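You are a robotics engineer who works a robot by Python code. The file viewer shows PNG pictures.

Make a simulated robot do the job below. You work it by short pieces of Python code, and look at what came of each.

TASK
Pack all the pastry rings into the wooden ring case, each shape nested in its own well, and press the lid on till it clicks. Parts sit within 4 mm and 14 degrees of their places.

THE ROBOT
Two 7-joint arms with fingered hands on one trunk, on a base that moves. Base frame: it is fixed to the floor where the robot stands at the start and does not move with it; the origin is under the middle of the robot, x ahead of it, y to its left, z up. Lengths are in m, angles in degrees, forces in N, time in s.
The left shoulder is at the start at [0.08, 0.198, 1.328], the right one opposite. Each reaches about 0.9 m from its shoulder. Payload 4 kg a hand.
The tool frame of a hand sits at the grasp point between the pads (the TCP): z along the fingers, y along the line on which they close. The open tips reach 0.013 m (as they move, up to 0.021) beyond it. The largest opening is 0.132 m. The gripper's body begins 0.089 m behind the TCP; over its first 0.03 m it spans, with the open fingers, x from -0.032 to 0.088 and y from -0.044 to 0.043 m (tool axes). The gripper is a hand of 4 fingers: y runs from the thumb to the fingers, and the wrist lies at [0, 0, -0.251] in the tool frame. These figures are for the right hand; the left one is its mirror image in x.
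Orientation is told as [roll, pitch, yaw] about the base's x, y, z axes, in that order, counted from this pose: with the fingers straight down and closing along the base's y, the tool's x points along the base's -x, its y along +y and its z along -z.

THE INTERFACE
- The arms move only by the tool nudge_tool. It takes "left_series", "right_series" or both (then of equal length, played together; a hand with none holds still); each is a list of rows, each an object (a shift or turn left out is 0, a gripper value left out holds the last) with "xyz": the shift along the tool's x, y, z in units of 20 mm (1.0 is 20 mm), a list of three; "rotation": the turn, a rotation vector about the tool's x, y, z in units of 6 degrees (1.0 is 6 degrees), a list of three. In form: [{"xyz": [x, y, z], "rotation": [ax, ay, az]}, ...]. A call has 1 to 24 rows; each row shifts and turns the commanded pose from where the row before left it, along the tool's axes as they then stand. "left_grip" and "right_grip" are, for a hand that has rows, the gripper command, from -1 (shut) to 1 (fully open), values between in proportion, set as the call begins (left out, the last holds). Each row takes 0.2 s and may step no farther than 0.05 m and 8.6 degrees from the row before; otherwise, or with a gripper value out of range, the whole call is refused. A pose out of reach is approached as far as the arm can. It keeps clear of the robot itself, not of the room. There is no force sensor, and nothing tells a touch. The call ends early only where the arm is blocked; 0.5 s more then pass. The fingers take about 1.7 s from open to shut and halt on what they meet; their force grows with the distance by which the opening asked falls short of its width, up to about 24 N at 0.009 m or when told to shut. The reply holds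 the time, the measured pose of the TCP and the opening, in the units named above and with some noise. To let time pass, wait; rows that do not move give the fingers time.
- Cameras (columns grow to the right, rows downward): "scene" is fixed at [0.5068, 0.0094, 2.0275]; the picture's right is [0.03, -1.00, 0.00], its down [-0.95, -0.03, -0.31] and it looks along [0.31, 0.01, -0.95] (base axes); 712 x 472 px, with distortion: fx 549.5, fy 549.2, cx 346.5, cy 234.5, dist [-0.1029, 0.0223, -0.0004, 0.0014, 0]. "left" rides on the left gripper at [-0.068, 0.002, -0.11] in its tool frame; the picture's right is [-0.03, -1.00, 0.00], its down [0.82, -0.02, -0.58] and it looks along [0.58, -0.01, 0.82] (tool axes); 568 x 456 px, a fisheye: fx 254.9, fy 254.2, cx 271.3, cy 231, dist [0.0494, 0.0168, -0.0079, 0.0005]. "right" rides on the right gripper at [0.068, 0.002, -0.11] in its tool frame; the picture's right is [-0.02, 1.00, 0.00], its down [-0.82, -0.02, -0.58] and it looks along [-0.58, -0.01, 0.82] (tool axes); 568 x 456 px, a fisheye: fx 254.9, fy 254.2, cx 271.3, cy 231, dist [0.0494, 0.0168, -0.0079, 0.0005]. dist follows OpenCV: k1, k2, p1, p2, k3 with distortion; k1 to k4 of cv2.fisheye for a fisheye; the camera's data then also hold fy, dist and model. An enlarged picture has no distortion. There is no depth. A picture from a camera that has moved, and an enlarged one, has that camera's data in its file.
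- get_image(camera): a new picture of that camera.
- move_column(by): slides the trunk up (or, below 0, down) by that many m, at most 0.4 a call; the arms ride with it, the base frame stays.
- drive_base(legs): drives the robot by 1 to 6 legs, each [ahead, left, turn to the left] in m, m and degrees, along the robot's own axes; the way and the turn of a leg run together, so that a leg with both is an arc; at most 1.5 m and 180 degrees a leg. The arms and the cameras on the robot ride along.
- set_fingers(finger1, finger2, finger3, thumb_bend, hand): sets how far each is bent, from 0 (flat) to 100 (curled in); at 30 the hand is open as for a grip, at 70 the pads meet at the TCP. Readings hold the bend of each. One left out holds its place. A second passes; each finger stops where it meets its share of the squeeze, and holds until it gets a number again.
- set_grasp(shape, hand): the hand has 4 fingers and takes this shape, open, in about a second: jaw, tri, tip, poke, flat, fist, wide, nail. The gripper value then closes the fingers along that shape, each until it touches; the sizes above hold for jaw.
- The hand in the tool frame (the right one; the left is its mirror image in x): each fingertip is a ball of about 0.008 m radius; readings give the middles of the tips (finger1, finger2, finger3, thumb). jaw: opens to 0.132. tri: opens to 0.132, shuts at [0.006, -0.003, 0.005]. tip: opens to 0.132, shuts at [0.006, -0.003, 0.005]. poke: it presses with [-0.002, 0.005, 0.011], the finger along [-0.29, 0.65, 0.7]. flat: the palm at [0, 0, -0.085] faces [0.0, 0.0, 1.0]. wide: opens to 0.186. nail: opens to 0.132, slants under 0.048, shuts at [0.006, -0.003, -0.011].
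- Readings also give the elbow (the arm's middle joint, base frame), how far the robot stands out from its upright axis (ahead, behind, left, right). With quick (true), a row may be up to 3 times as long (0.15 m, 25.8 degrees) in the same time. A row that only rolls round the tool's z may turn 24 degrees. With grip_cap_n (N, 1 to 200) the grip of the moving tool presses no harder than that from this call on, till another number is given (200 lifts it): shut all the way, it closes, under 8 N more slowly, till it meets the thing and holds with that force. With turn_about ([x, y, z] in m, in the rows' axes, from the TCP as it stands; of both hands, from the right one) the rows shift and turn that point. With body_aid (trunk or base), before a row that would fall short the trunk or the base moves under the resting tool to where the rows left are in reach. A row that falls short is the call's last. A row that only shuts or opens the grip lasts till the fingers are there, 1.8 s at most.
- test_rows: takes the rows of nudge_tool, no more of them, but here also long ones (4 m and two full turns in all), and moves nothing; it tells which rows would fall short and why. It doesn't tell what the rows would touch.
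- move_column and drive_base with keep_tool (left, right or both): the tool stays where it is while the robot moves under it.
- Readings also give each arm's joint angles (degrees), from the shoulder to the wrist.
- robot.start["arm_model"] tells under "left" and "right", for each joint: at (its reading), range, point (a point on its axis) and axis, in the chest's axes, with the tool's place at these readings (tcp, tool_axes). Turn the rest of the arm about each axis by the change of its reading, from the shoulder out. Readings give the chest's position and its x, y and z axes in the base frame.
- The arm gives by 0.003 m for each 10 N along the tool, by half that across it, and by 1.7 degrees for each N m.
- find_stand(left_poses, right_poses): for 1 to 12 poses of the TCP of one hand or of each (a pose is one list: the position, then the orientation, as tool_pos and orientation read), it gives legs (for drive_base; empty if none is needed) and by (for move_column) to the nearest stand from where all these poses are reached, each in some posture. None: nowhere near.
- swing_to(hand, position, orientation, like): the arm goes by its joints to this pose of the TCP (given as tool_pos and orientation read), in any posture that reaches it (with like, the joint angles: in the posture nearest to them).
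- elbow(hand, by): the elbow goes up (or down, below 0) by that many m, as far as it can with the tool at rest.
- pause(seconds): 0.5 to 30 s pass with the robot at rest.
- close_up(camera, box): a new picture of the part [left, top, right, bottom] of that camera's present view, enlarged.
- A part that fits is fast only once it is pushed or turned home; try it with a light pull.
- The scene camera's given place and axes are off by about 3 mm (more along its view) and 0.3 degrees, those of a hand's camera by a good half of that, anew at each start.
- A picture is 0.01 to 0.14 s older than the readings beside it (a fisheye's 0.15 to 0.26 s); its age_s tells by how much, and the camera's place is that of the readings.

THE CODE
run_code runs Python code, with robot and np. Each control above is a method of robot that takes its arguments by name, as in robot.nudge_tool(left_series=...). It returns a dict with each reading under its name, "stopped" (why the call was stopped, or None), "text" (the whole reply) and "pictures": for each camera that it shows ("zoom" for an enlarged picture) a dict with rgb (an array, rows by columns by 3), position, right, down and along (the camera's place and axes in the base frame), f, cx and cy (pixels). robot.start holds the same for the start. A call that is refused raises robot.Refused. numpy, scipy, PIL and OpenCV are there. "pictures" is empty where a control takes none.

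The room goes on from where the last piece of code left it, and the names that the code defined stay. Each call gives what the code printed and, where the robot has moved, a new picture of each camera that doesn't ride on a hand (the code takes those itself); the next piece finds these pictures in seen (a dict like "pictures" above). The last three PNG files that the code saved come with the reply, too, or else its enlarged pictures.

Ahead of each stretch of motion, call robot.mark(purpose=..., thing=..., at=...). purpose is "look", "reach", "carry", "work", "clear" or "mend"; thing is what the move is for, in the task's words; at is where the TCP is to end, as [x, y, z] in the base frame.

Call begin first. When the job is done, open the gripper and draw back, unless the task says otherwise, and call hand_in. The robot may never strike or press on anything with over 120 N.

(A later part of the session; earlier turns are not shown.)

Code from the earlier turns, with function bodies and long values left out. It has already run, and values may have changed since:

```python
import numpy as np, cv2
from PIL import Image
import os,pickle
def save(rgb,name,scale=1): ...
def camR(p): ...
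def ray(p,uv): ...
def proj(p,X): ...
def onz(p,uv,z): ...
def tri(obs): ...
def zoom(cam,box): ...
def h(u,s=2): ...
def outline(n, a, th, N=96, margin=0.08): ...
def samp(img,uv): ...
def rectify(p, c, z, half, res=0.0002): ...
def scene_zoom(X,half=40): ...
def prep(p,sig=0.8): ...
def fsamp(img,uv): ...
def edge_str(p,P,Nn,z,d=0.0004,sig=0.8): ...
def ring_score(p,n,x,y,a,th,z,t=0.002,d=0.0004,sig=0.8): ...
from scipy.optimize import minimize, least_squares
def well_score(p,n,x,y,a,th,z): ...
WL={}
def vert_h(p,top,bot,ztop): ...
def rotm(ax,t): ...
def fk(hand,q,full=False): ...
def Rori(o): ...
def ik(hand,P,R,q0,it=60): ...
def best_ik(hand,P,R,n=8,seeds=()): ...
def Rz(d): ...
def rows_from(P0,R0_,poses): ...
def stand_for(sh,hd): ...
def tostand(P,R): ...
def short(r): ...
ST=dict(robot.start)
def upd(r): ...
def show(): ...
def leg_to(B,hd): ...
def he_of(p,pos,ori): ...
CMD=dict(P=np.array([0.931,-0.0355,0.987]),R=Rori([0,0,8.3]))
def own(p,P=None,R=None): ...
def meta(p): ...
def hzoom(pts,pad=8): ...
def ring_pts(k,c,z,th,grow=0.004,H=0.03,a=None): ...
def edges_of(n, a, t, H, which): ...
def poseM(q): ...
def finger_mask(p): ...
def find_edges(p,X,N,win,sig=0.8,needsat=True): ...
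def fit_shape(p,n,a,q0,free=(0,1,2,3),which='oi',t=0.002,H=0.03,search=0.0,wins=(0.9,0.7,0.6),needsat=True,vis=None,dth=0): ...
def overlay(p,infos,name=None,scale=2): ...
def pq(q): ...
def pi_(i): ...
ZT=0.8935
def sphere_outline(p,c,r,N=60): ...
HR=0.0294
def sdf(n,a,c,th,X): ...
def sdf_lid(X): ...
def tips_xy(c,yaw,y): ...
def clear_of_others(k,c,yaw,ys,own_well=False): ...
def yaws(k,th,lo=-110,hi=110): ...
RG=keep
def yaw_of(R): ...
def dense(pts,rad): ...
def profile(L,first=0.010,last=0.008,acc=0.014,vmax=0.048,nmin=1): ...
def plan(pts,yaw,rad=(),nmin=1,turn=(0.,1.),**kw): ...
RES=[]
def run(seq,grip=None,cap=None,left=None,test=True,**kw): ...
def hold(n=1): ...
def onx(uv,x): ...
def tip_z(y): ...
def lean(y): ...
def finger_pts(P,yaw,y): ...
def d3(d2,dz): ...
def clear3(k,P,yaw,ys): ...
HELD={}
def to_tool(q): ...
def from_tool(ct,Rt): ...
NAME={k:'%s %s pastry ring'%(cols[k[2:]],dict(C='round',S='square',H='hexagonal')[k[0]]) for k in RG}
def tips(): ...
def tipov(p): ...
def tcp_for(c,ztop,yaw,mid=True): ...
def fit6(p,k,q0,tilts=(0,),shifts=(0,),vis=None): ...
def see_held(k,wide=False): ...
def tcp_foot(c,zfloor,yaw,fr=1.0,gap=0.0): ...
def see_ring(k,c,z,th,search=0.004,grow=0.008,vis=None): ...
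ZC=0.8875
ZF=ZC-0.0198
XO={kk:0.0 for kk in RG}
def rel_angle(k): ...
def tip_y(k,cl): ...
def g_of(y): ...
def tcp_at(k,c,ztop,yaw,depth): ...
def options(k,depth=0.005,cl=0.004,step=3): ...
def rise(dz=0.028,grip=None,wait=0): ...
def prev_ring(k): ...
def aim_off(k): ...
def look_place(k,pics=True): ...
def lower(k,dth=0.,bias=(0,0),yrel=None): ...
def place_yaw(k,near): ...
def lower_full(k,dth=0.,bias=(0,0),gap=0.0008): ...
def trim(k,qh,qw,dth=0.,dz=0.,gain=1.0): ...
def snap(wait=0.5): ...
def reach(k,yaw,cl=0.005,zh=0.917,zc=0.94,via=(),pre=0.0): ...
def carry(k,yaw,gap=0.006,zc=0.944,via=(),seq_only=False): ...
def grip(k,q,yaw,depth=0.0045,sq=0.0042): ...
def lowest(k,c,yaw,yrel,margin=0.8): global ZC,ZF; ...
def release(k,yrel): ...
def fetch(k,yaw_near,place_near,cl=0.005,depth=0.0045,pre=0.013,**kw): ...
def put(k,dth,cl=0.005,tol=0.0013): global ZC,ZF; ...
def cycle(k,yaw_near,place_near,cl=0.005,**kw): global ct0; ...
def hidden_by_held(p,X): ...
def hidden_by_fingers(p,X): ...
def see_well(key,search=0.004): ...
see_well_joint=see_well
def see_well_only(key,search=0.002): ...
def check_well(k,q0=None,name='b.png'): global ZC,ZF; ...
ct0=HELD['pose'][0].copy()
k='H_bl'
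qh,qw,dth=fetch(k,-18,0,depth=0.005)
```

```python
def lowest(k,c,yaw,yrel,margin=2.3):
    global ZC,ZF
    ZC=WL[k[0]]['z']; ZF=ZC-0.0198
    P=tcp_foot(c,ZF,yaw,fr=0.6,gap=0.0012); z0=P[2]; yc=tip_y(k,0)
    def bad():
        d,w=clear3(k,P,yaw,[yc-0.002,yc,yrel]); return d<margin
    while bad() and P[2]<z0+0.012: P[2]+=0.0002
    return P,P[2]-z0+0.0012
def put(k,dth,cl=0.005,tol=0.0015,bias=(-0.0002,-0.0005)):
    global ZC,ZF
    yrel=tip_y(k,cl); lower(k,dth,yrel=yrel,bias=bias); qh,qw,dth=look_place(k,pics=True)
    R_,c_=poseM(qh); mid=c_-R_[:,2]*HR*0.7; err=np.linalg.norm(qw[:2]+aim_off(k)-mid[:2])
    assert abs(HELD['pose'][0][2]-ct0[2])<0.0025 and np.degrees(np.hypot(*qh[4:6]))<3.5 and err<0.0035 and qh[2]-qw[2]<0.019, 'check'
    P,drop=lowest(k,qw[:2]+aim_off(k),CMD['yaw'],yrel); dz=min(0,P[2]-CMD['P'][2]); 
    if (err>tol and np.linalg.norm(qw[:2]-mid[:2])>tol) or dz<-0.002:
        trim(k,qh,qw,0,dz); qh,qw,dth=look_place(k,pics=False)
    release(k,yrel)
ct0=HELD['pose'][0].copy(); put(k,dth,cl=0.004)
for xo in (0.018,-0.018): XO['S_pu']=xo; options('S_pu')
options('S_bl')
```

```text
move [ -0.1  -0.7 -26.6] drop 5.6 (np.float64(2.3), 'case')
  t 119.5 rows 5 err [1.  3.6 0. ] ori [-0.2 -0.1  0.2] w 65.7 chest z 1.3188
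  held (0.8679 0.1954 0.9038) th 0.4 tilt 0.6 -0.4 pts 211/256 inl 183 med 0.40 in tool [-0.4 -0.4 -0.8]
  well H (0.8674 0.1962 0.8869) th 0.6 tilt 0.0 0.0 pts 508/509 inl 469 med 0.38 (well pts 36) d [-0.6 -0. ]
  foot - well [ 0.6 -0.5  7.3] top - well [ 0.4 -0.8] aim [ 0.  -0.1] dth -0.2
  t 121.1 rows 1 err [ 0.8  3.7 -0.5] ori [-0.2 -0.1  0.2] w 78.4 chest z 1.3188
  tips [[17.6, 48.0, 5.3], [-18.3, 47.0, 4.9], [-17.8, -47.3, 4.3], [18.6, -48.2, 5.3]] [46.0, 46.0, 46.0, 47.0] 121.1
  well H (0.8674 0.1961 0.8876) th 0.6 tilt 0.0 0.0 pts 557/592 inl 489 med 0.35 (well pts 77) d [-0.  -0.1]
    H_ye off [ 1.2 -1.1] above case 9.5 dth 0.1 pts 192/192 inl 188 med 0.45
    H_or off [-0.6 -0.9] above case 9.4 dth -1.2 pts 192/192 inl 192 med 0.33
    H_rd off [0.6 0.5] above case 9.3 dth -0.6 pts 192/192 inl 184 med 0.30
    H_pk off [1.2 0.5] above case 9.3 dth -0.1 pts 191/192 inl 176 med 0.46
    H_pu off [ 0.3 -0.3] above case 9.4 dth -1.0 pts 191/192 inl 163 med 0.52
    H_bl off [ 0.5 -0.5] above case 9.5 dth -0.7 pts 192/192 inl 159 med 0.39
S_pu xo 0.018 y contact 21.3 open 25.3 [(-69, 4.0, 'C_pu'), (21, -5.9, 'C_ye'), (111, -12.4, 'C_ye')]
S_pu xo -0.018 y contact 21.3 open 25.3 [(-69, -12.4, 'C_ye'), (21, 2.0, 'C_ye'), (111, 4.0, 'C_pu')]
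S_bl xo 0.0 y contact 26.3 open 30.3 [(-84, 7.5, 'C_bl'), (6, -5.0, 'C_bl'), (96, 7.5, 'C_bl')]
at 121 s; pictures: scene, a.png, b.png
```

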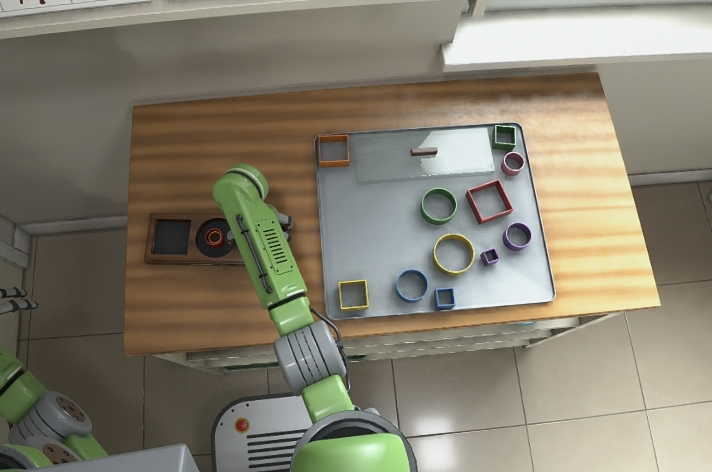

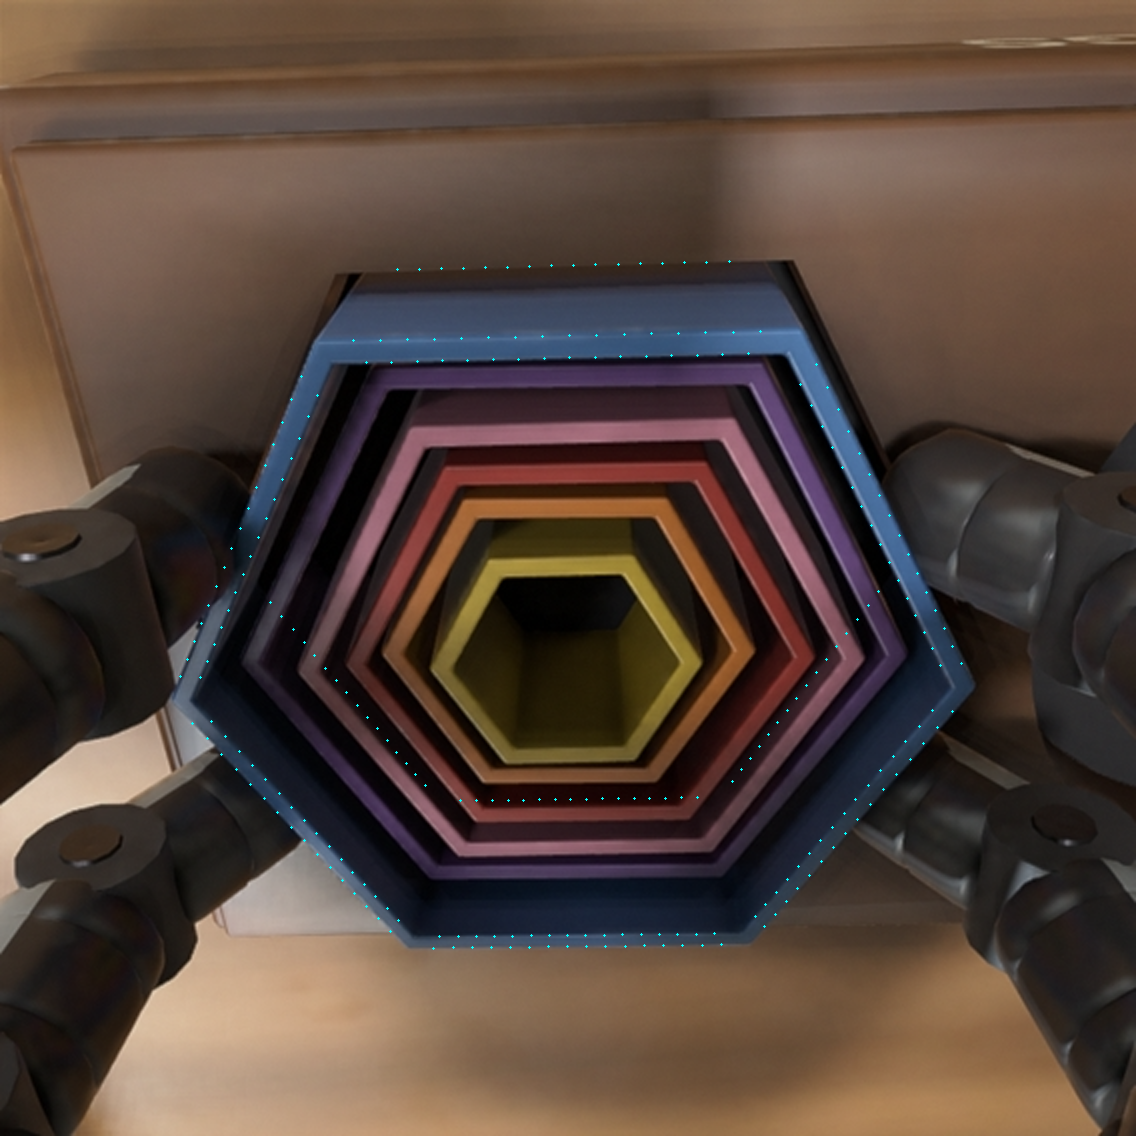

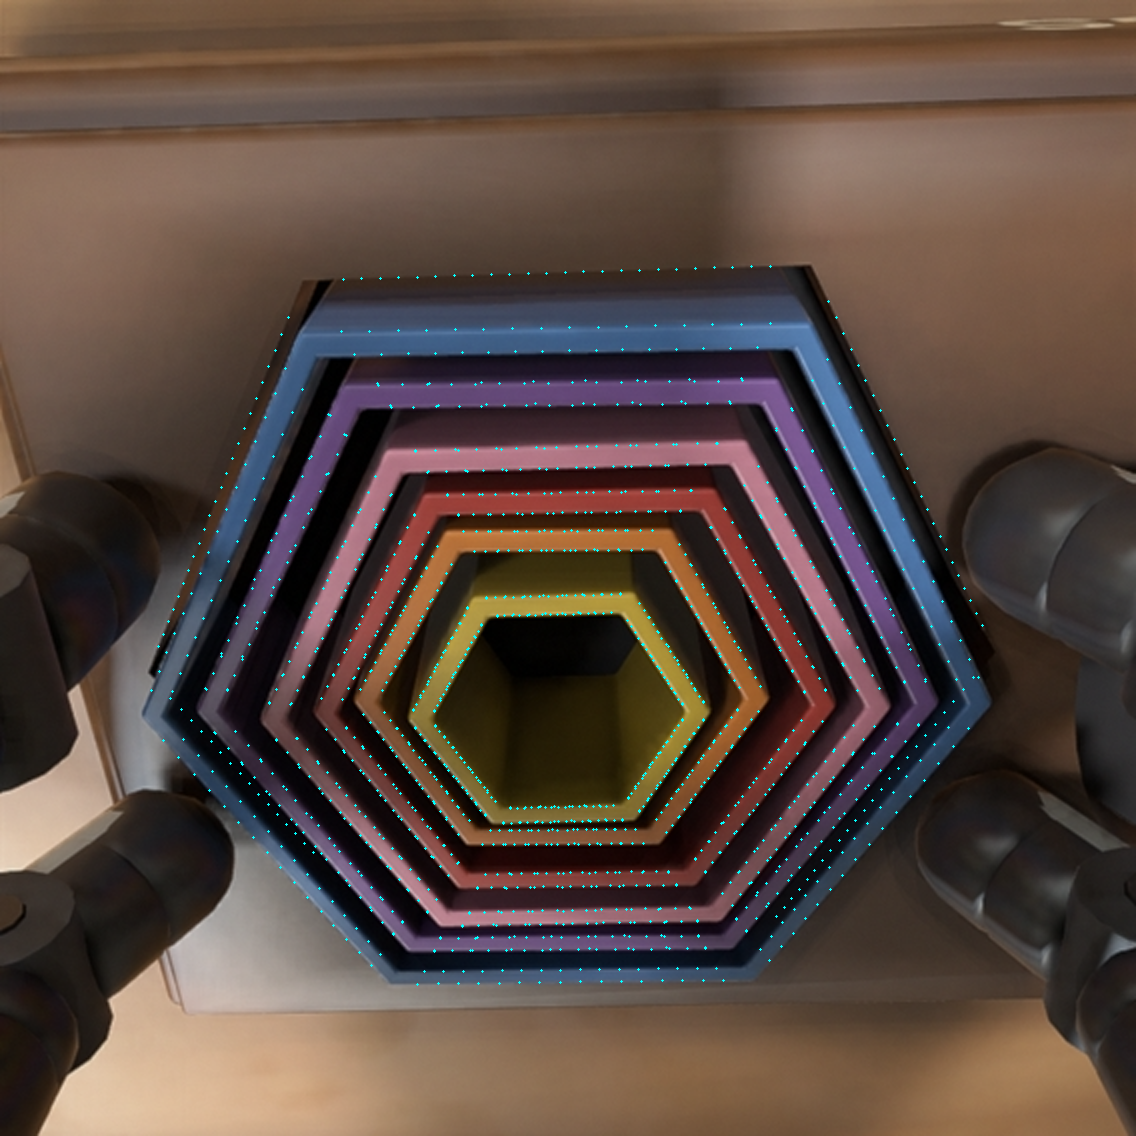

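```python
XO['S_pu']=0.018
WL['S']['c']=WL['C']['c']+(WL['S']['c_s']-WL['C']['c_s']); WL['S']['th']=np.radians(0.6)
rise(0.016)
k='S_pu'; qh,qw,dth=fetch(k,-69,0,cl=0.004,depth=0.005,pre=0,zc=0.94)
```

```text
t 122.2 rows 3 err [-0.4  1.7 -0.2] ori [-0.2 -0.1  0.2] w 78.5 chest z 1.3188
  t 126.4 rows 17 err [0.9 3.1 0.2] ori [ 0.  -0.2  0.5] w 34.0 chest z 1.323
  ring S_pu (0.8424 -0.3005 0.8934) th 20.5 tilt 0.0 0.0 pts 192/192 inl 163 med 0.26 d [-0.6 -1.1]
  clearance (np.float64(3.0), 'C_pu')
  t 127.5 rows 4 err [1.1 3.3 0.6] ori [0.  0.  0.5] w 34.0 chest z 1.323
  t 128.8 rows 1 err [0.9 3.4 0.6] ori [-0.1  0.   0.5] w 20.5 chest z 1.323
  tips [[18.5, 19.4, 5.5], [-18.1, 7.0, 1.0], [-18.2, -8.3, 1.0], [18.4, -19.6, 5.7]] [63.0, 71.0, 71.0, 63.0] 128.8
  want y 21.3
  held (0.8431 -0.2997 0.8939) th 20.6 tilt 0.7 -0.8 pts 225/240 inl 192 med 0.33 in tool [18.5  0.9 -0.5]
  t 134.2 rows 21 err [-0.9  2.2  1.5] ori [ 0.  -0.2  0.3] w 20.6 chest z 1.3202
  tips [[18.5, 19.4, 5.5], [-17.9, 7.8, 1.0], [-18.2, -8.3, 1.0], [18.4, -19.6, 5.7]] [63.0, 71.0, 71.0, 63.0] 134.2
  held (0.8643 0.4006 0.9151) th 90.0 tilt -0.1 0.4 pts 230/240 inl 136 med 0.35 in tool [18.3  0.6 -0.1]
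  well S (0.8664 0.4011 0.8869) th 0.6 tilt 0.0 0.0 pts 107/108 inl 107 med 0.15 (well pts 107) d [ 2.4 -0.3]
  foot - well [-2.3 -0.6 18.6] top - well [-2.1 -0.5] aim [0. 0.] dth -0.6
at 135 s; pictures: scene, c.png, b.png, a.png
```

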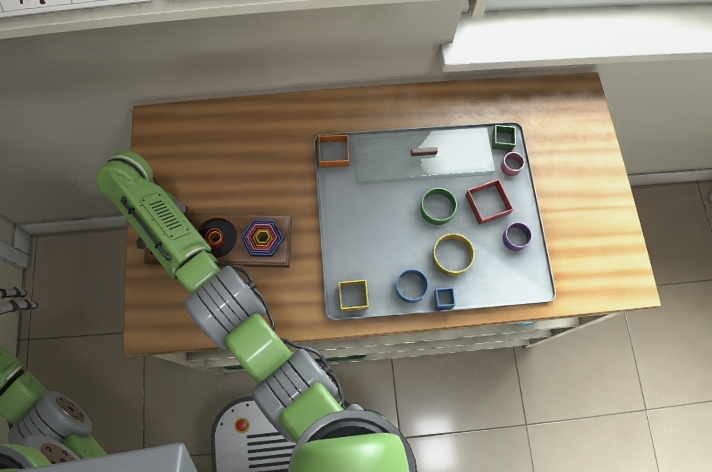

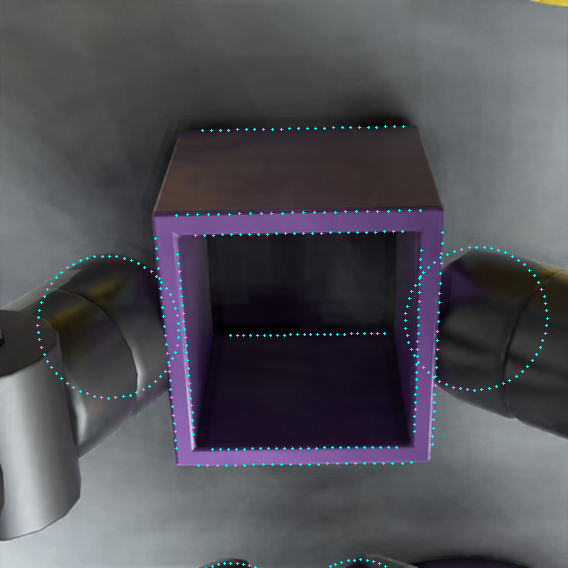

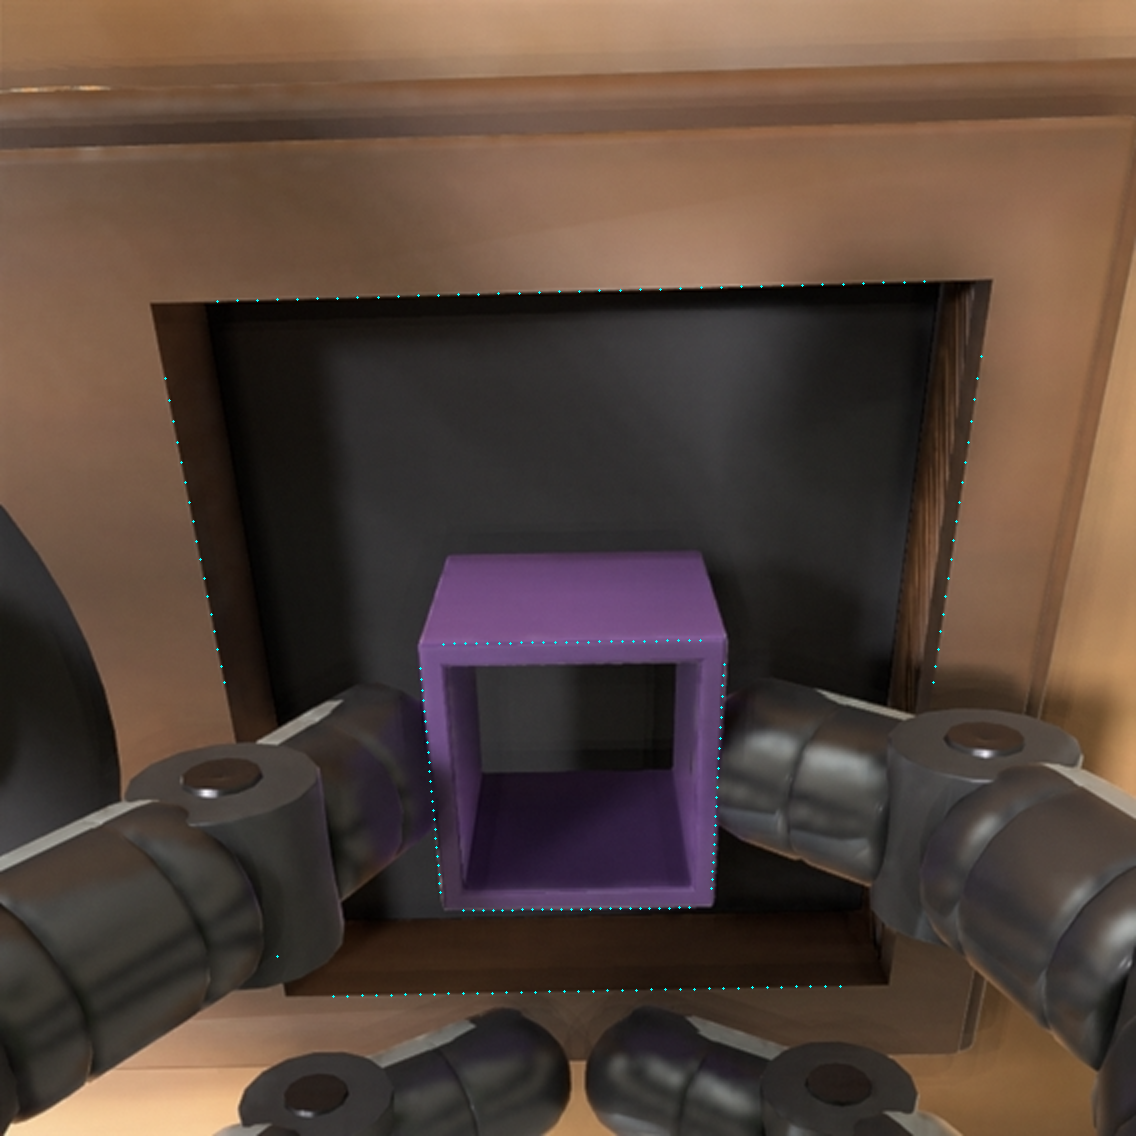

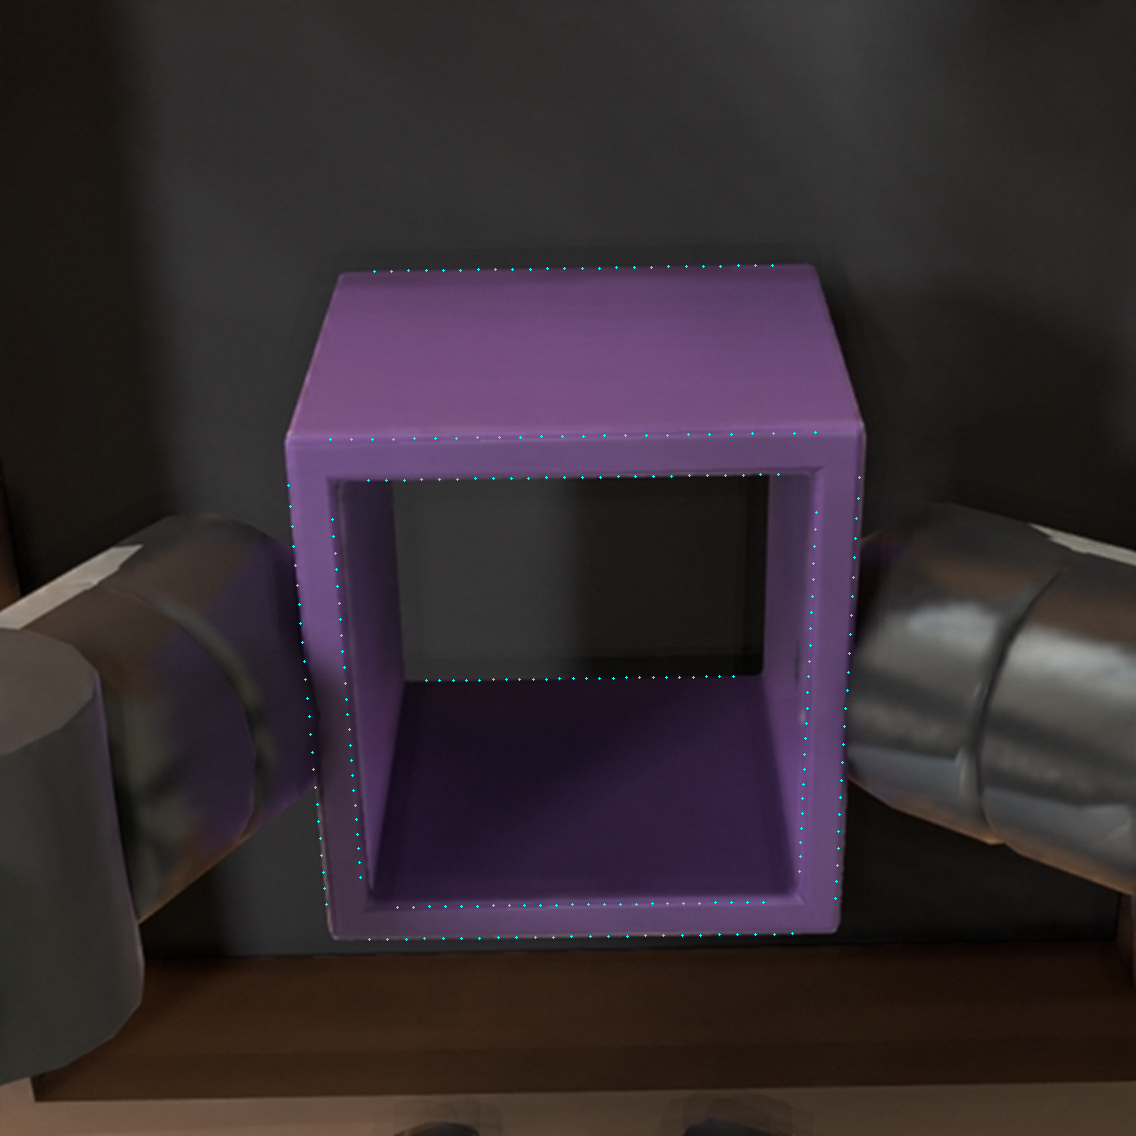

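```python
lower_full(k,dth,bias=(-0.0002,-0.0005),gap=0.0012); qh,qw,dth=look_place(k)
R_,c_=poseM(qh); f=c_-R_[:,2]*HR-qw[:3]+[0,0,0.0198]
if np.linalg.norm(f[:2])>0.0013 or f[2]>0.0025:
    trim(k,qh,qw,0,-max(0,f[2]-0.0008)); qh,qw,dth=look_place(k)
assert np.linalg.norm(qh[:2]-qw[:2])<0.0018
robot.mark(purpose='clear',thing=NAME[k],at=CMD['P'].tolist())
upd(robot.set_fingers(thumb_bend=59,finger1=59,hand='right')); tips()
check_well(k,from_tool(*HELD['pose']))
```

```text
move [  2.1   0.2 -17.3]
  t 135.7 rows 3 err [-2.4  3.   1.2] ori [-0.1 -0.1  0.2] w 20.7 chest z 1.3202
  held (0.8665 0.4007 0.8977) th 90.8 tilt 0.8 0.4 pts 234/240 inl 141 med 0.37 in tool [18.3  0.6 -0. ]
  well S (0.8670 0.4004 0.8866) th 0.6 tilt 0.0 0.0 pts 71/71 inl 71 med 0.05 (well pts 71) d [ 0.7 -0.7]
  foot - well [-0.8  0.6  1.5] top - well [-0.6  0.2] aim [0. 0.] dth 0.2
  tips [[17.6, 25.8, 4.3], [-17.9, 7.8, 1.0], [-18.3, -8.0, 1.3], [19.5, -26.3, 4.9]] [59.0, 71.0, 71.0, 59.0] 137.1
  well S (0.8670 0.4005 0.8866) th 0.7 tilt 0.0 0.0 pts 73/76 inl 73 med 0.06 (well pts 73) d [-0.  0.]
    S_pu off [ 0.4 -0.6] above case 10.5 dth 0.2 pts 189/192 inl 137 med 0.40
at 137 s; pictures: scene, a.png, b.png
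```

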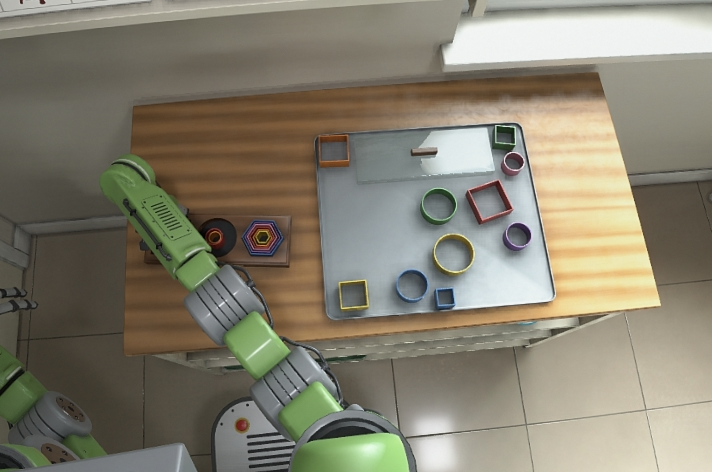

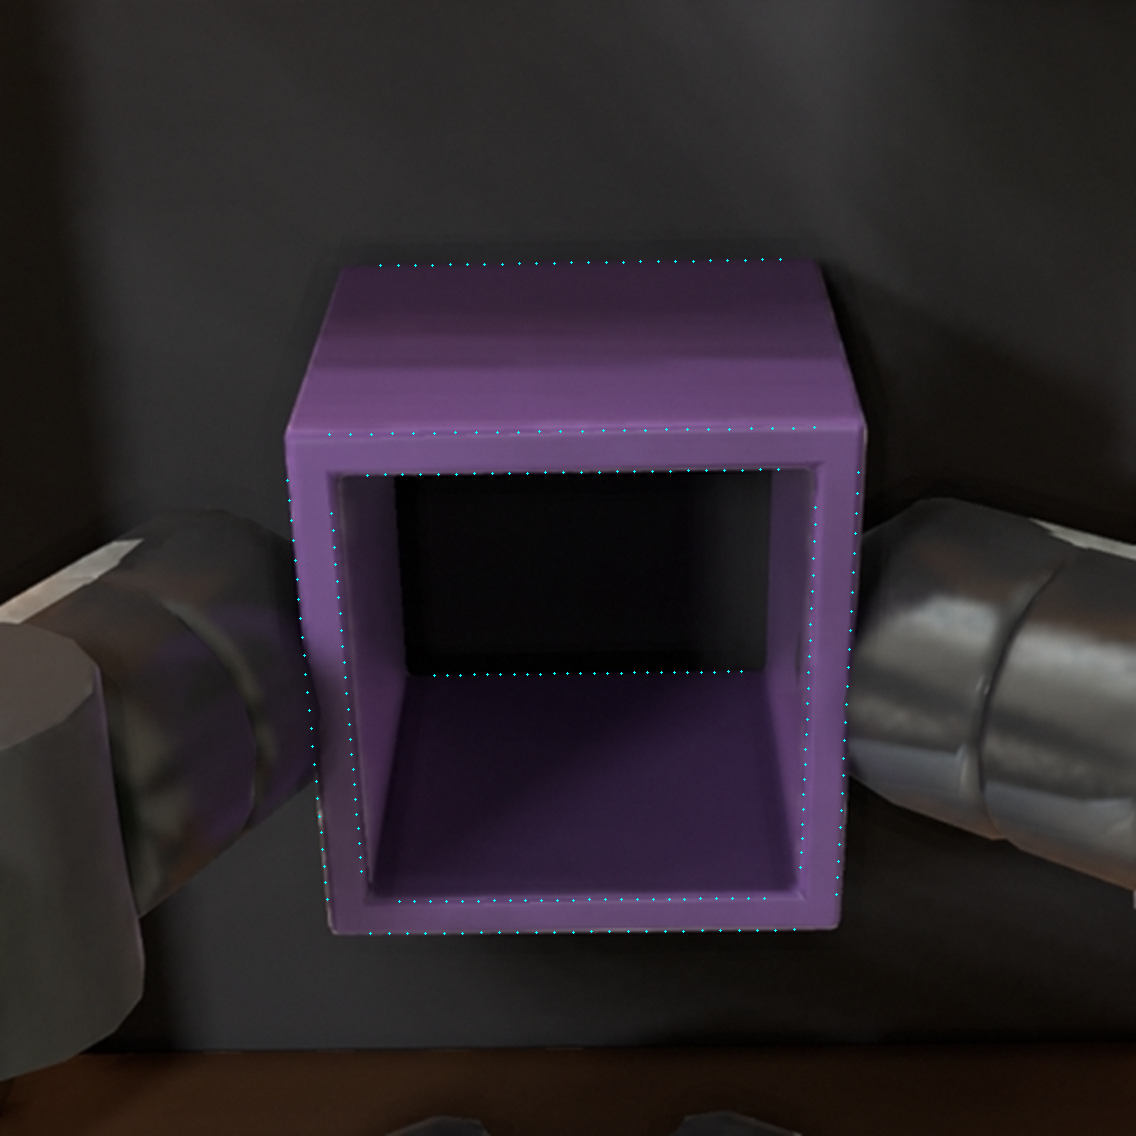

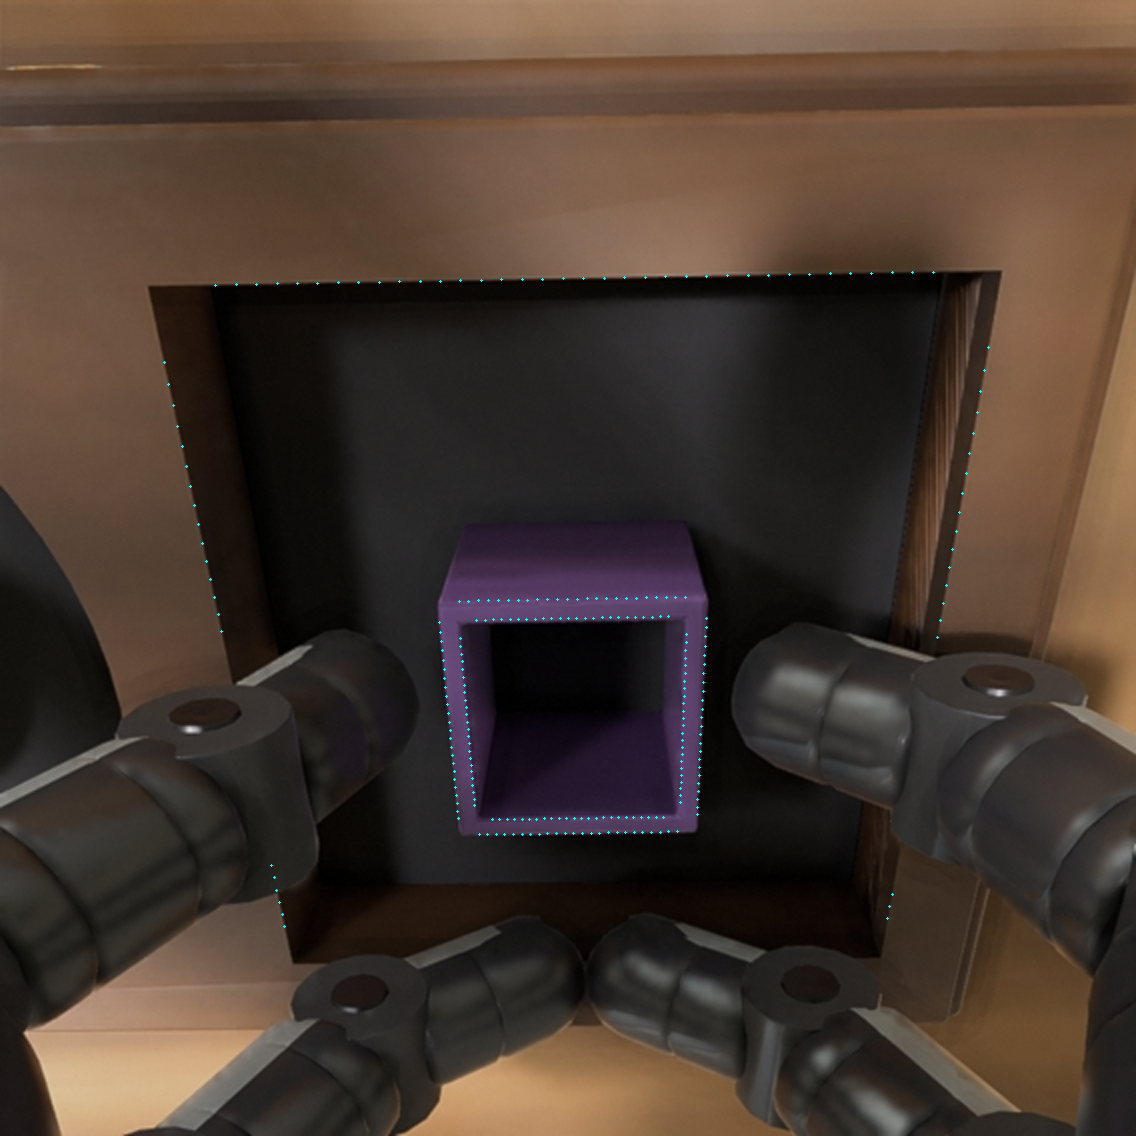

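```python
rise(0.018)
k='S_bl'; qh,qw,dth=fetch(k,-84,0,cl=0.005,depth=0.005,pre=0)
```

```text
t 138.1 rows 3 err [-2.   2.7  1.3] ori [-0.1 -0.2 -0. ] w 37.0 chest z 1.3185
  t 142.5 rows 19 err [1.5 1.6 0.7] ori [-0.1  0.1  0.3] w 45.9 chest z 1.3186
  ring S_bl (0.7472 -0.1969 0.8931) th 5.7 tilt 0.0 0.0 pts 192/192 inl 161 med 0.26 d [-2.   1.7]
  clearance (np.float64(5.8), 'C_bl')
  t 143.7 rows 4 err [ 2.2  1.9 -0.7] ori [-0.1  0.2  0.6] w 45.9 chest z 1.3146
  t 144.8 rows 1 err [ 2.2  1.9 -0.8] ori [-0.1  0.2  0.6] w 34.8 chest z 1.3146
  tips [[17.4, 23.1, 5.1], [-17.8, 24.6, 5.1], [-18.0, -24.3, 5.2], [17.4, -24.5, 5.5]] [61.0, 60.0, 60.0, 59.0] 144.8
  want y 26.3
  held (0.7471 -0.1963 0.8937) th 7.2 tilt 0.5 -0.7 pts 187/253 inl 169 med 0.31 in tool [ 0.6 -0.  -0.6]
STOPPED stopped in row 7 (right hand): the arm was blocked; the commanded pose is now the measured one
  t 146.7 rows 19 err [ -95.7 -478.9   15.2] ori [ -0.1  -0.5 -66.1] w 34.8 chest z 1.3205
time_s: 146.7
left_tool_pos: [0.6387, 0.7052, 0.969]
left_orientation: [0.0, 0.1, 50.5]
left_width: 0.1316
left_shape: jaw
left_bend: [30.0, 30.0, 30.0, 30.0]
left_fingertips: [[-0.0178, 0.0747, 0.0045], [0.0176, 0.0739, 0.0053], [0.0174, -0.0743, 0.0057], [-0.0178, -0.0741, 0.0055]]
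left_joint angles: [43.1, -20.1, 89.5, 43.4, 119.4, 148.5, -151.6]
left_elbow: [0.4542, 0.474, 1.1371]
right_tool_pos: [0.7723, -0.0791, 0.9465]
right_orientation: [-0.1, -0.5, -67.0]
right_width: 0.0348
right_shape: jaw
right_bend: [61.0, 60.0, 60.0, 59.0]
right_fingertips: [[0.0174, 0.0231, 0.0051], [-0.0178, 0.0246, 0.0051], [-0.018, -0.0243, 0.0052], [0.0174, -0.0245, 0.0055]]
right_joint angles: [20.7, -43.8, 96.3, 58.3, 55.9, -143.2, 20.8]
right_elbow: [0.4769, -0.0118, 1.1224]
right joints allow a turn about the tool's z of: [150.0, -210.0]
trunk travel left (down, up): [-0.729, 0.111]
robot x, y, heading: [0.3349, 0.1756, 8.3]
stands out: [0.465, 0.275, 0.556, 0.377]
chest position: [0.3357, 0.1797, 1.3205]
chest axes: [[0.9895, 0.1446, -0.0013], [-0.1446, 0.9895, -0.0002], [0.0013, 0.0004, 1.0]]
stopped in row 7 (right hand): the arm was blocked; the commanded pose is now the measured one
Traceback (most recent call last):
  File "code60", line 3, in <module>
    k='S_bl'; qh,qw,dth=fetch(k,-84,0,cl=0.005,depth=0.005,pre=0)
                        ~~~~~^^^^^^^^^^^^^^^^^^^^^^^^^^^^^^^^^^^^
  File "code52", line 9, in fetch
    carry(k,place_yaw(k,place_near),**kw); return look_place(k)
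    ~~~~~^^^^^^^^^^^^^^^^^^^^^^^^^^^^^^^^
  File "code47", line 19, in carry
    run(seq); RG[k]['at']='hand'; tips()
    ~~~^^^^^
  File "code17", line 40, in run
    if r.get('stopped'): print(r['text']); raise RuntimeError('stopped')
                                           ^^^^^^^^^^^^^^^^^^^^^^^^^^^^^
RuntimeError: stopped
at 147 s; pictures: scene, c.png
```

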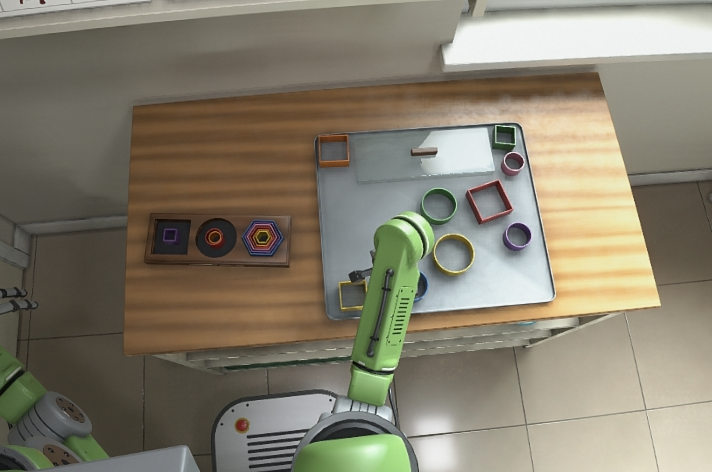

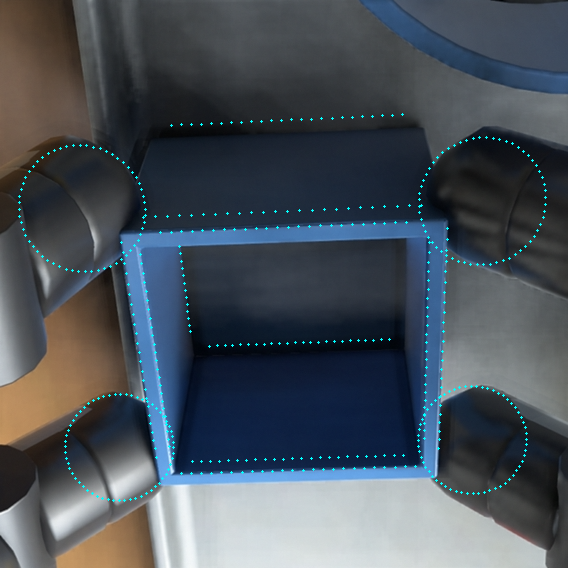

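```python
RES.pop(); em=np.mean(RES[-25:],0); print(em)
CMD['P']=np.array(ST['right_tool_pos'])-em; CMD['yaw']=-67.25; CMD['R']=Rori([-0.05,-0.55,-67.25]); RG[k]['at']='hand'
def see_held(k,wide=False):
    r=RG[k]; q0=from_tool(*HELD['pose']); p=hzoom(ring_pts(k,q0[:2],q0[2],q0[3],0.008)); cands=[]
    for dx,dy in ((0,0),(.002,0),(-.002,0),(0,.002),(0,-.002)):
        q=q0.copy(); q[:3]+=CMD['R']@[dx,dy,0]; b=fit6(p,k,q)
        if b: cands.append(b)
    q,inf=max(cands,key=lambda b:b[1]['inl'])
    if wide or inf['inl']<0.5*inf['nv']:
        q0[4:6]=0; b=fit6(p,k,q0,tilts=(-5,0,5),shifts=(-0.002,0,0.002))
        if b[1]['inl']>inf['inl']: q,inf=b
    HELD['pose']=to_tool(q); print('  held',pq(q),pi_(inf),'in tool',(HELD['pose'][0]*1e3).round(1))
    return p,q,inf
p,qh,inf=see_held(k); overlay(p,[inf],'a.png',scale=1)
for j in ('C_bl','S_ye','C_ye'):
    try: see_ring(j,RG[j]['c'],ZT,RG[j]['th'],search=0.006)
    except Exception as e: print(j,e)
save(robot.get_image(camera='right')['pictures']['right']['rgb'],'b.png',2)
```

```text
[0.00011359 0.00284243 0.00045956]
  held (0.7729 -0.0832 0.9469) th 24.4 tilt 0.0 -0.8 pts 226/252 inl 203 med 0.28 in tool [-1.5  0.1 -0.9]
  ring C_bl (0.7733 -0.1293 0.8915) th 0.0 tilt 0.0 0.0 pts 109/192 inl 91 med 0.34 d [-0.2 -0.6]
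  ring S_ye (0.7485 -0.0055 0.8925) th 6.9 tilt 0.0 0.0 pts 192/192 inl 190 med 0.22 d [ 0.2 -0.2]
  ring C_ye (0.8457 -0.2199 0.8913) th 0.0 tilt 0.0 0.0 pts 192/192 inl 179 med 0.42 d [-0.2 -0.6]
at 147 s; pictures: a.png, b.png
```

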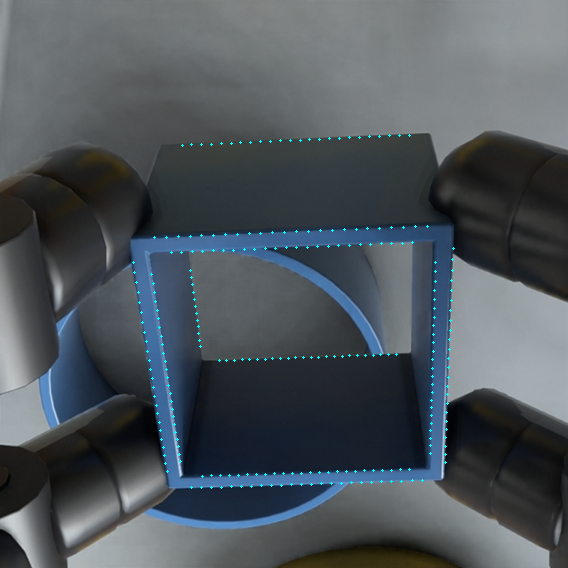

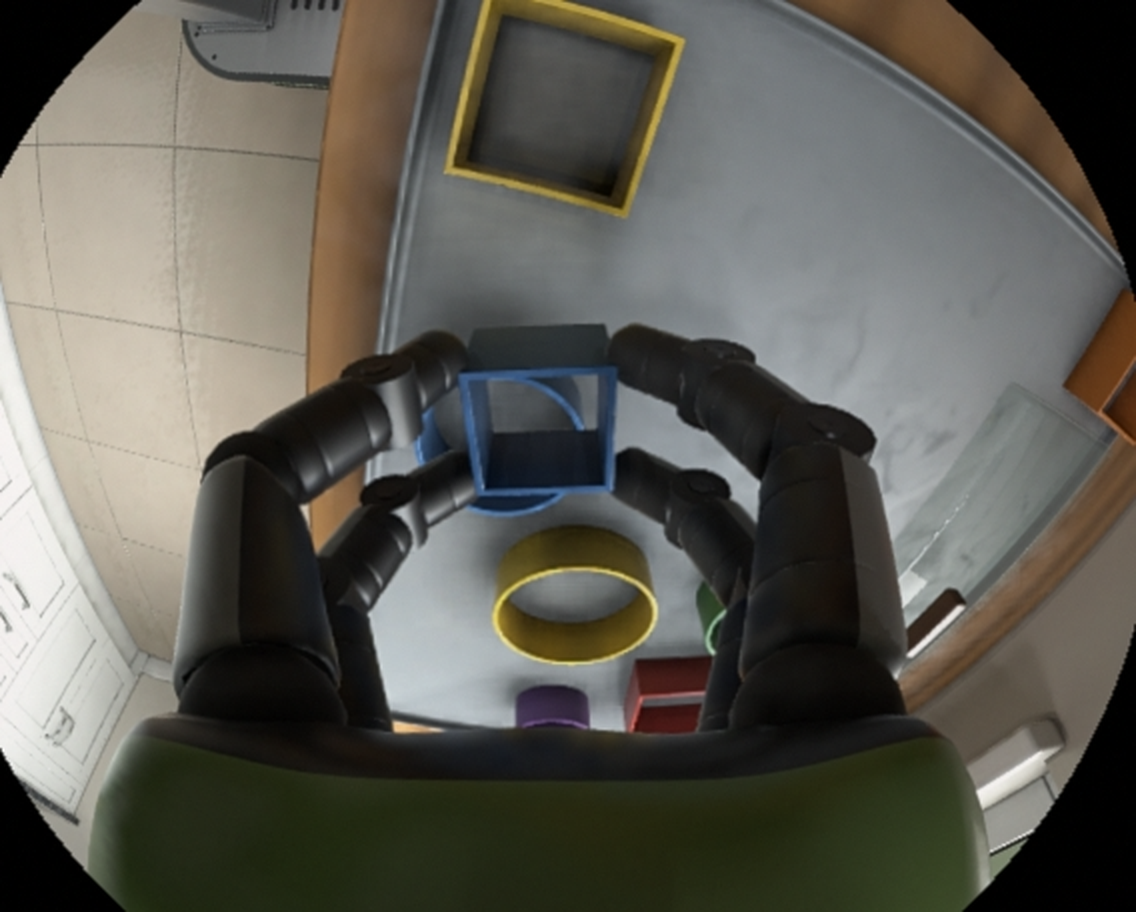

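```python
def carry_on(k,yaw,via=(),gap=0.006,zc=0.945):
    w=WL[k[0]]; P=tcp_foot(w['c']+aim_off(k),ZF+HR,yaw,gap=gap); zc=max(zc,P[2]+0.014)
    seq=plan([np.r_[v,zc] for v in via]+[np.r_[P[:2],zc],P],yaw,rad=[(0.1,0.1)]*len(via)+[(0.035,min(0.012,zc-P[2]-0.005))],first=0.01,acc=0.011,last=0.004)
    robot.mark(purpose='carry',thing=NAME[k],at=tcp_foot(w['c'],ZF,yaw).tolist()); run(seq); tips()
carry_on(k,place_yaw(k,0),via=[(0.86,0.0)]); qh,qw,dth=look_place(k)
```

```text
t 150.2 rows 15 err [-0.4  3.6  0.5] ori [ 0.  -0.2  0.1] w 34.7 chest z 1.3198
  tips [[17.4, 23.1, 5.1], [-17.8, 24.6, 5.1], [-18.0, -24.2, 4.7], [17.4, -24.5, 5.5]] [60.0, 60.0, 60.0, 59.0] 150.2
  held (0.8675 0.3995 0.9317) th 91.0 tilt 0.8 -0.4 pts 249/253 inl 177 med 0.40 in tool [-1.6 -0.1 -0.7]
  well S (0.8653 0.4005 0.8883) th 0.8 tilt 0.0 0.0 pts 102/115 inl 80 med 0.09 (well pts 73) d [-1.7  0.1]
  foot - well [ 2.4 -0.6 33.9] top - well [ 2.2 -1. ] aim [ 0.2 -0.3] dth 0.2
at 151 s; pictures: scene, b.png, a.png
```

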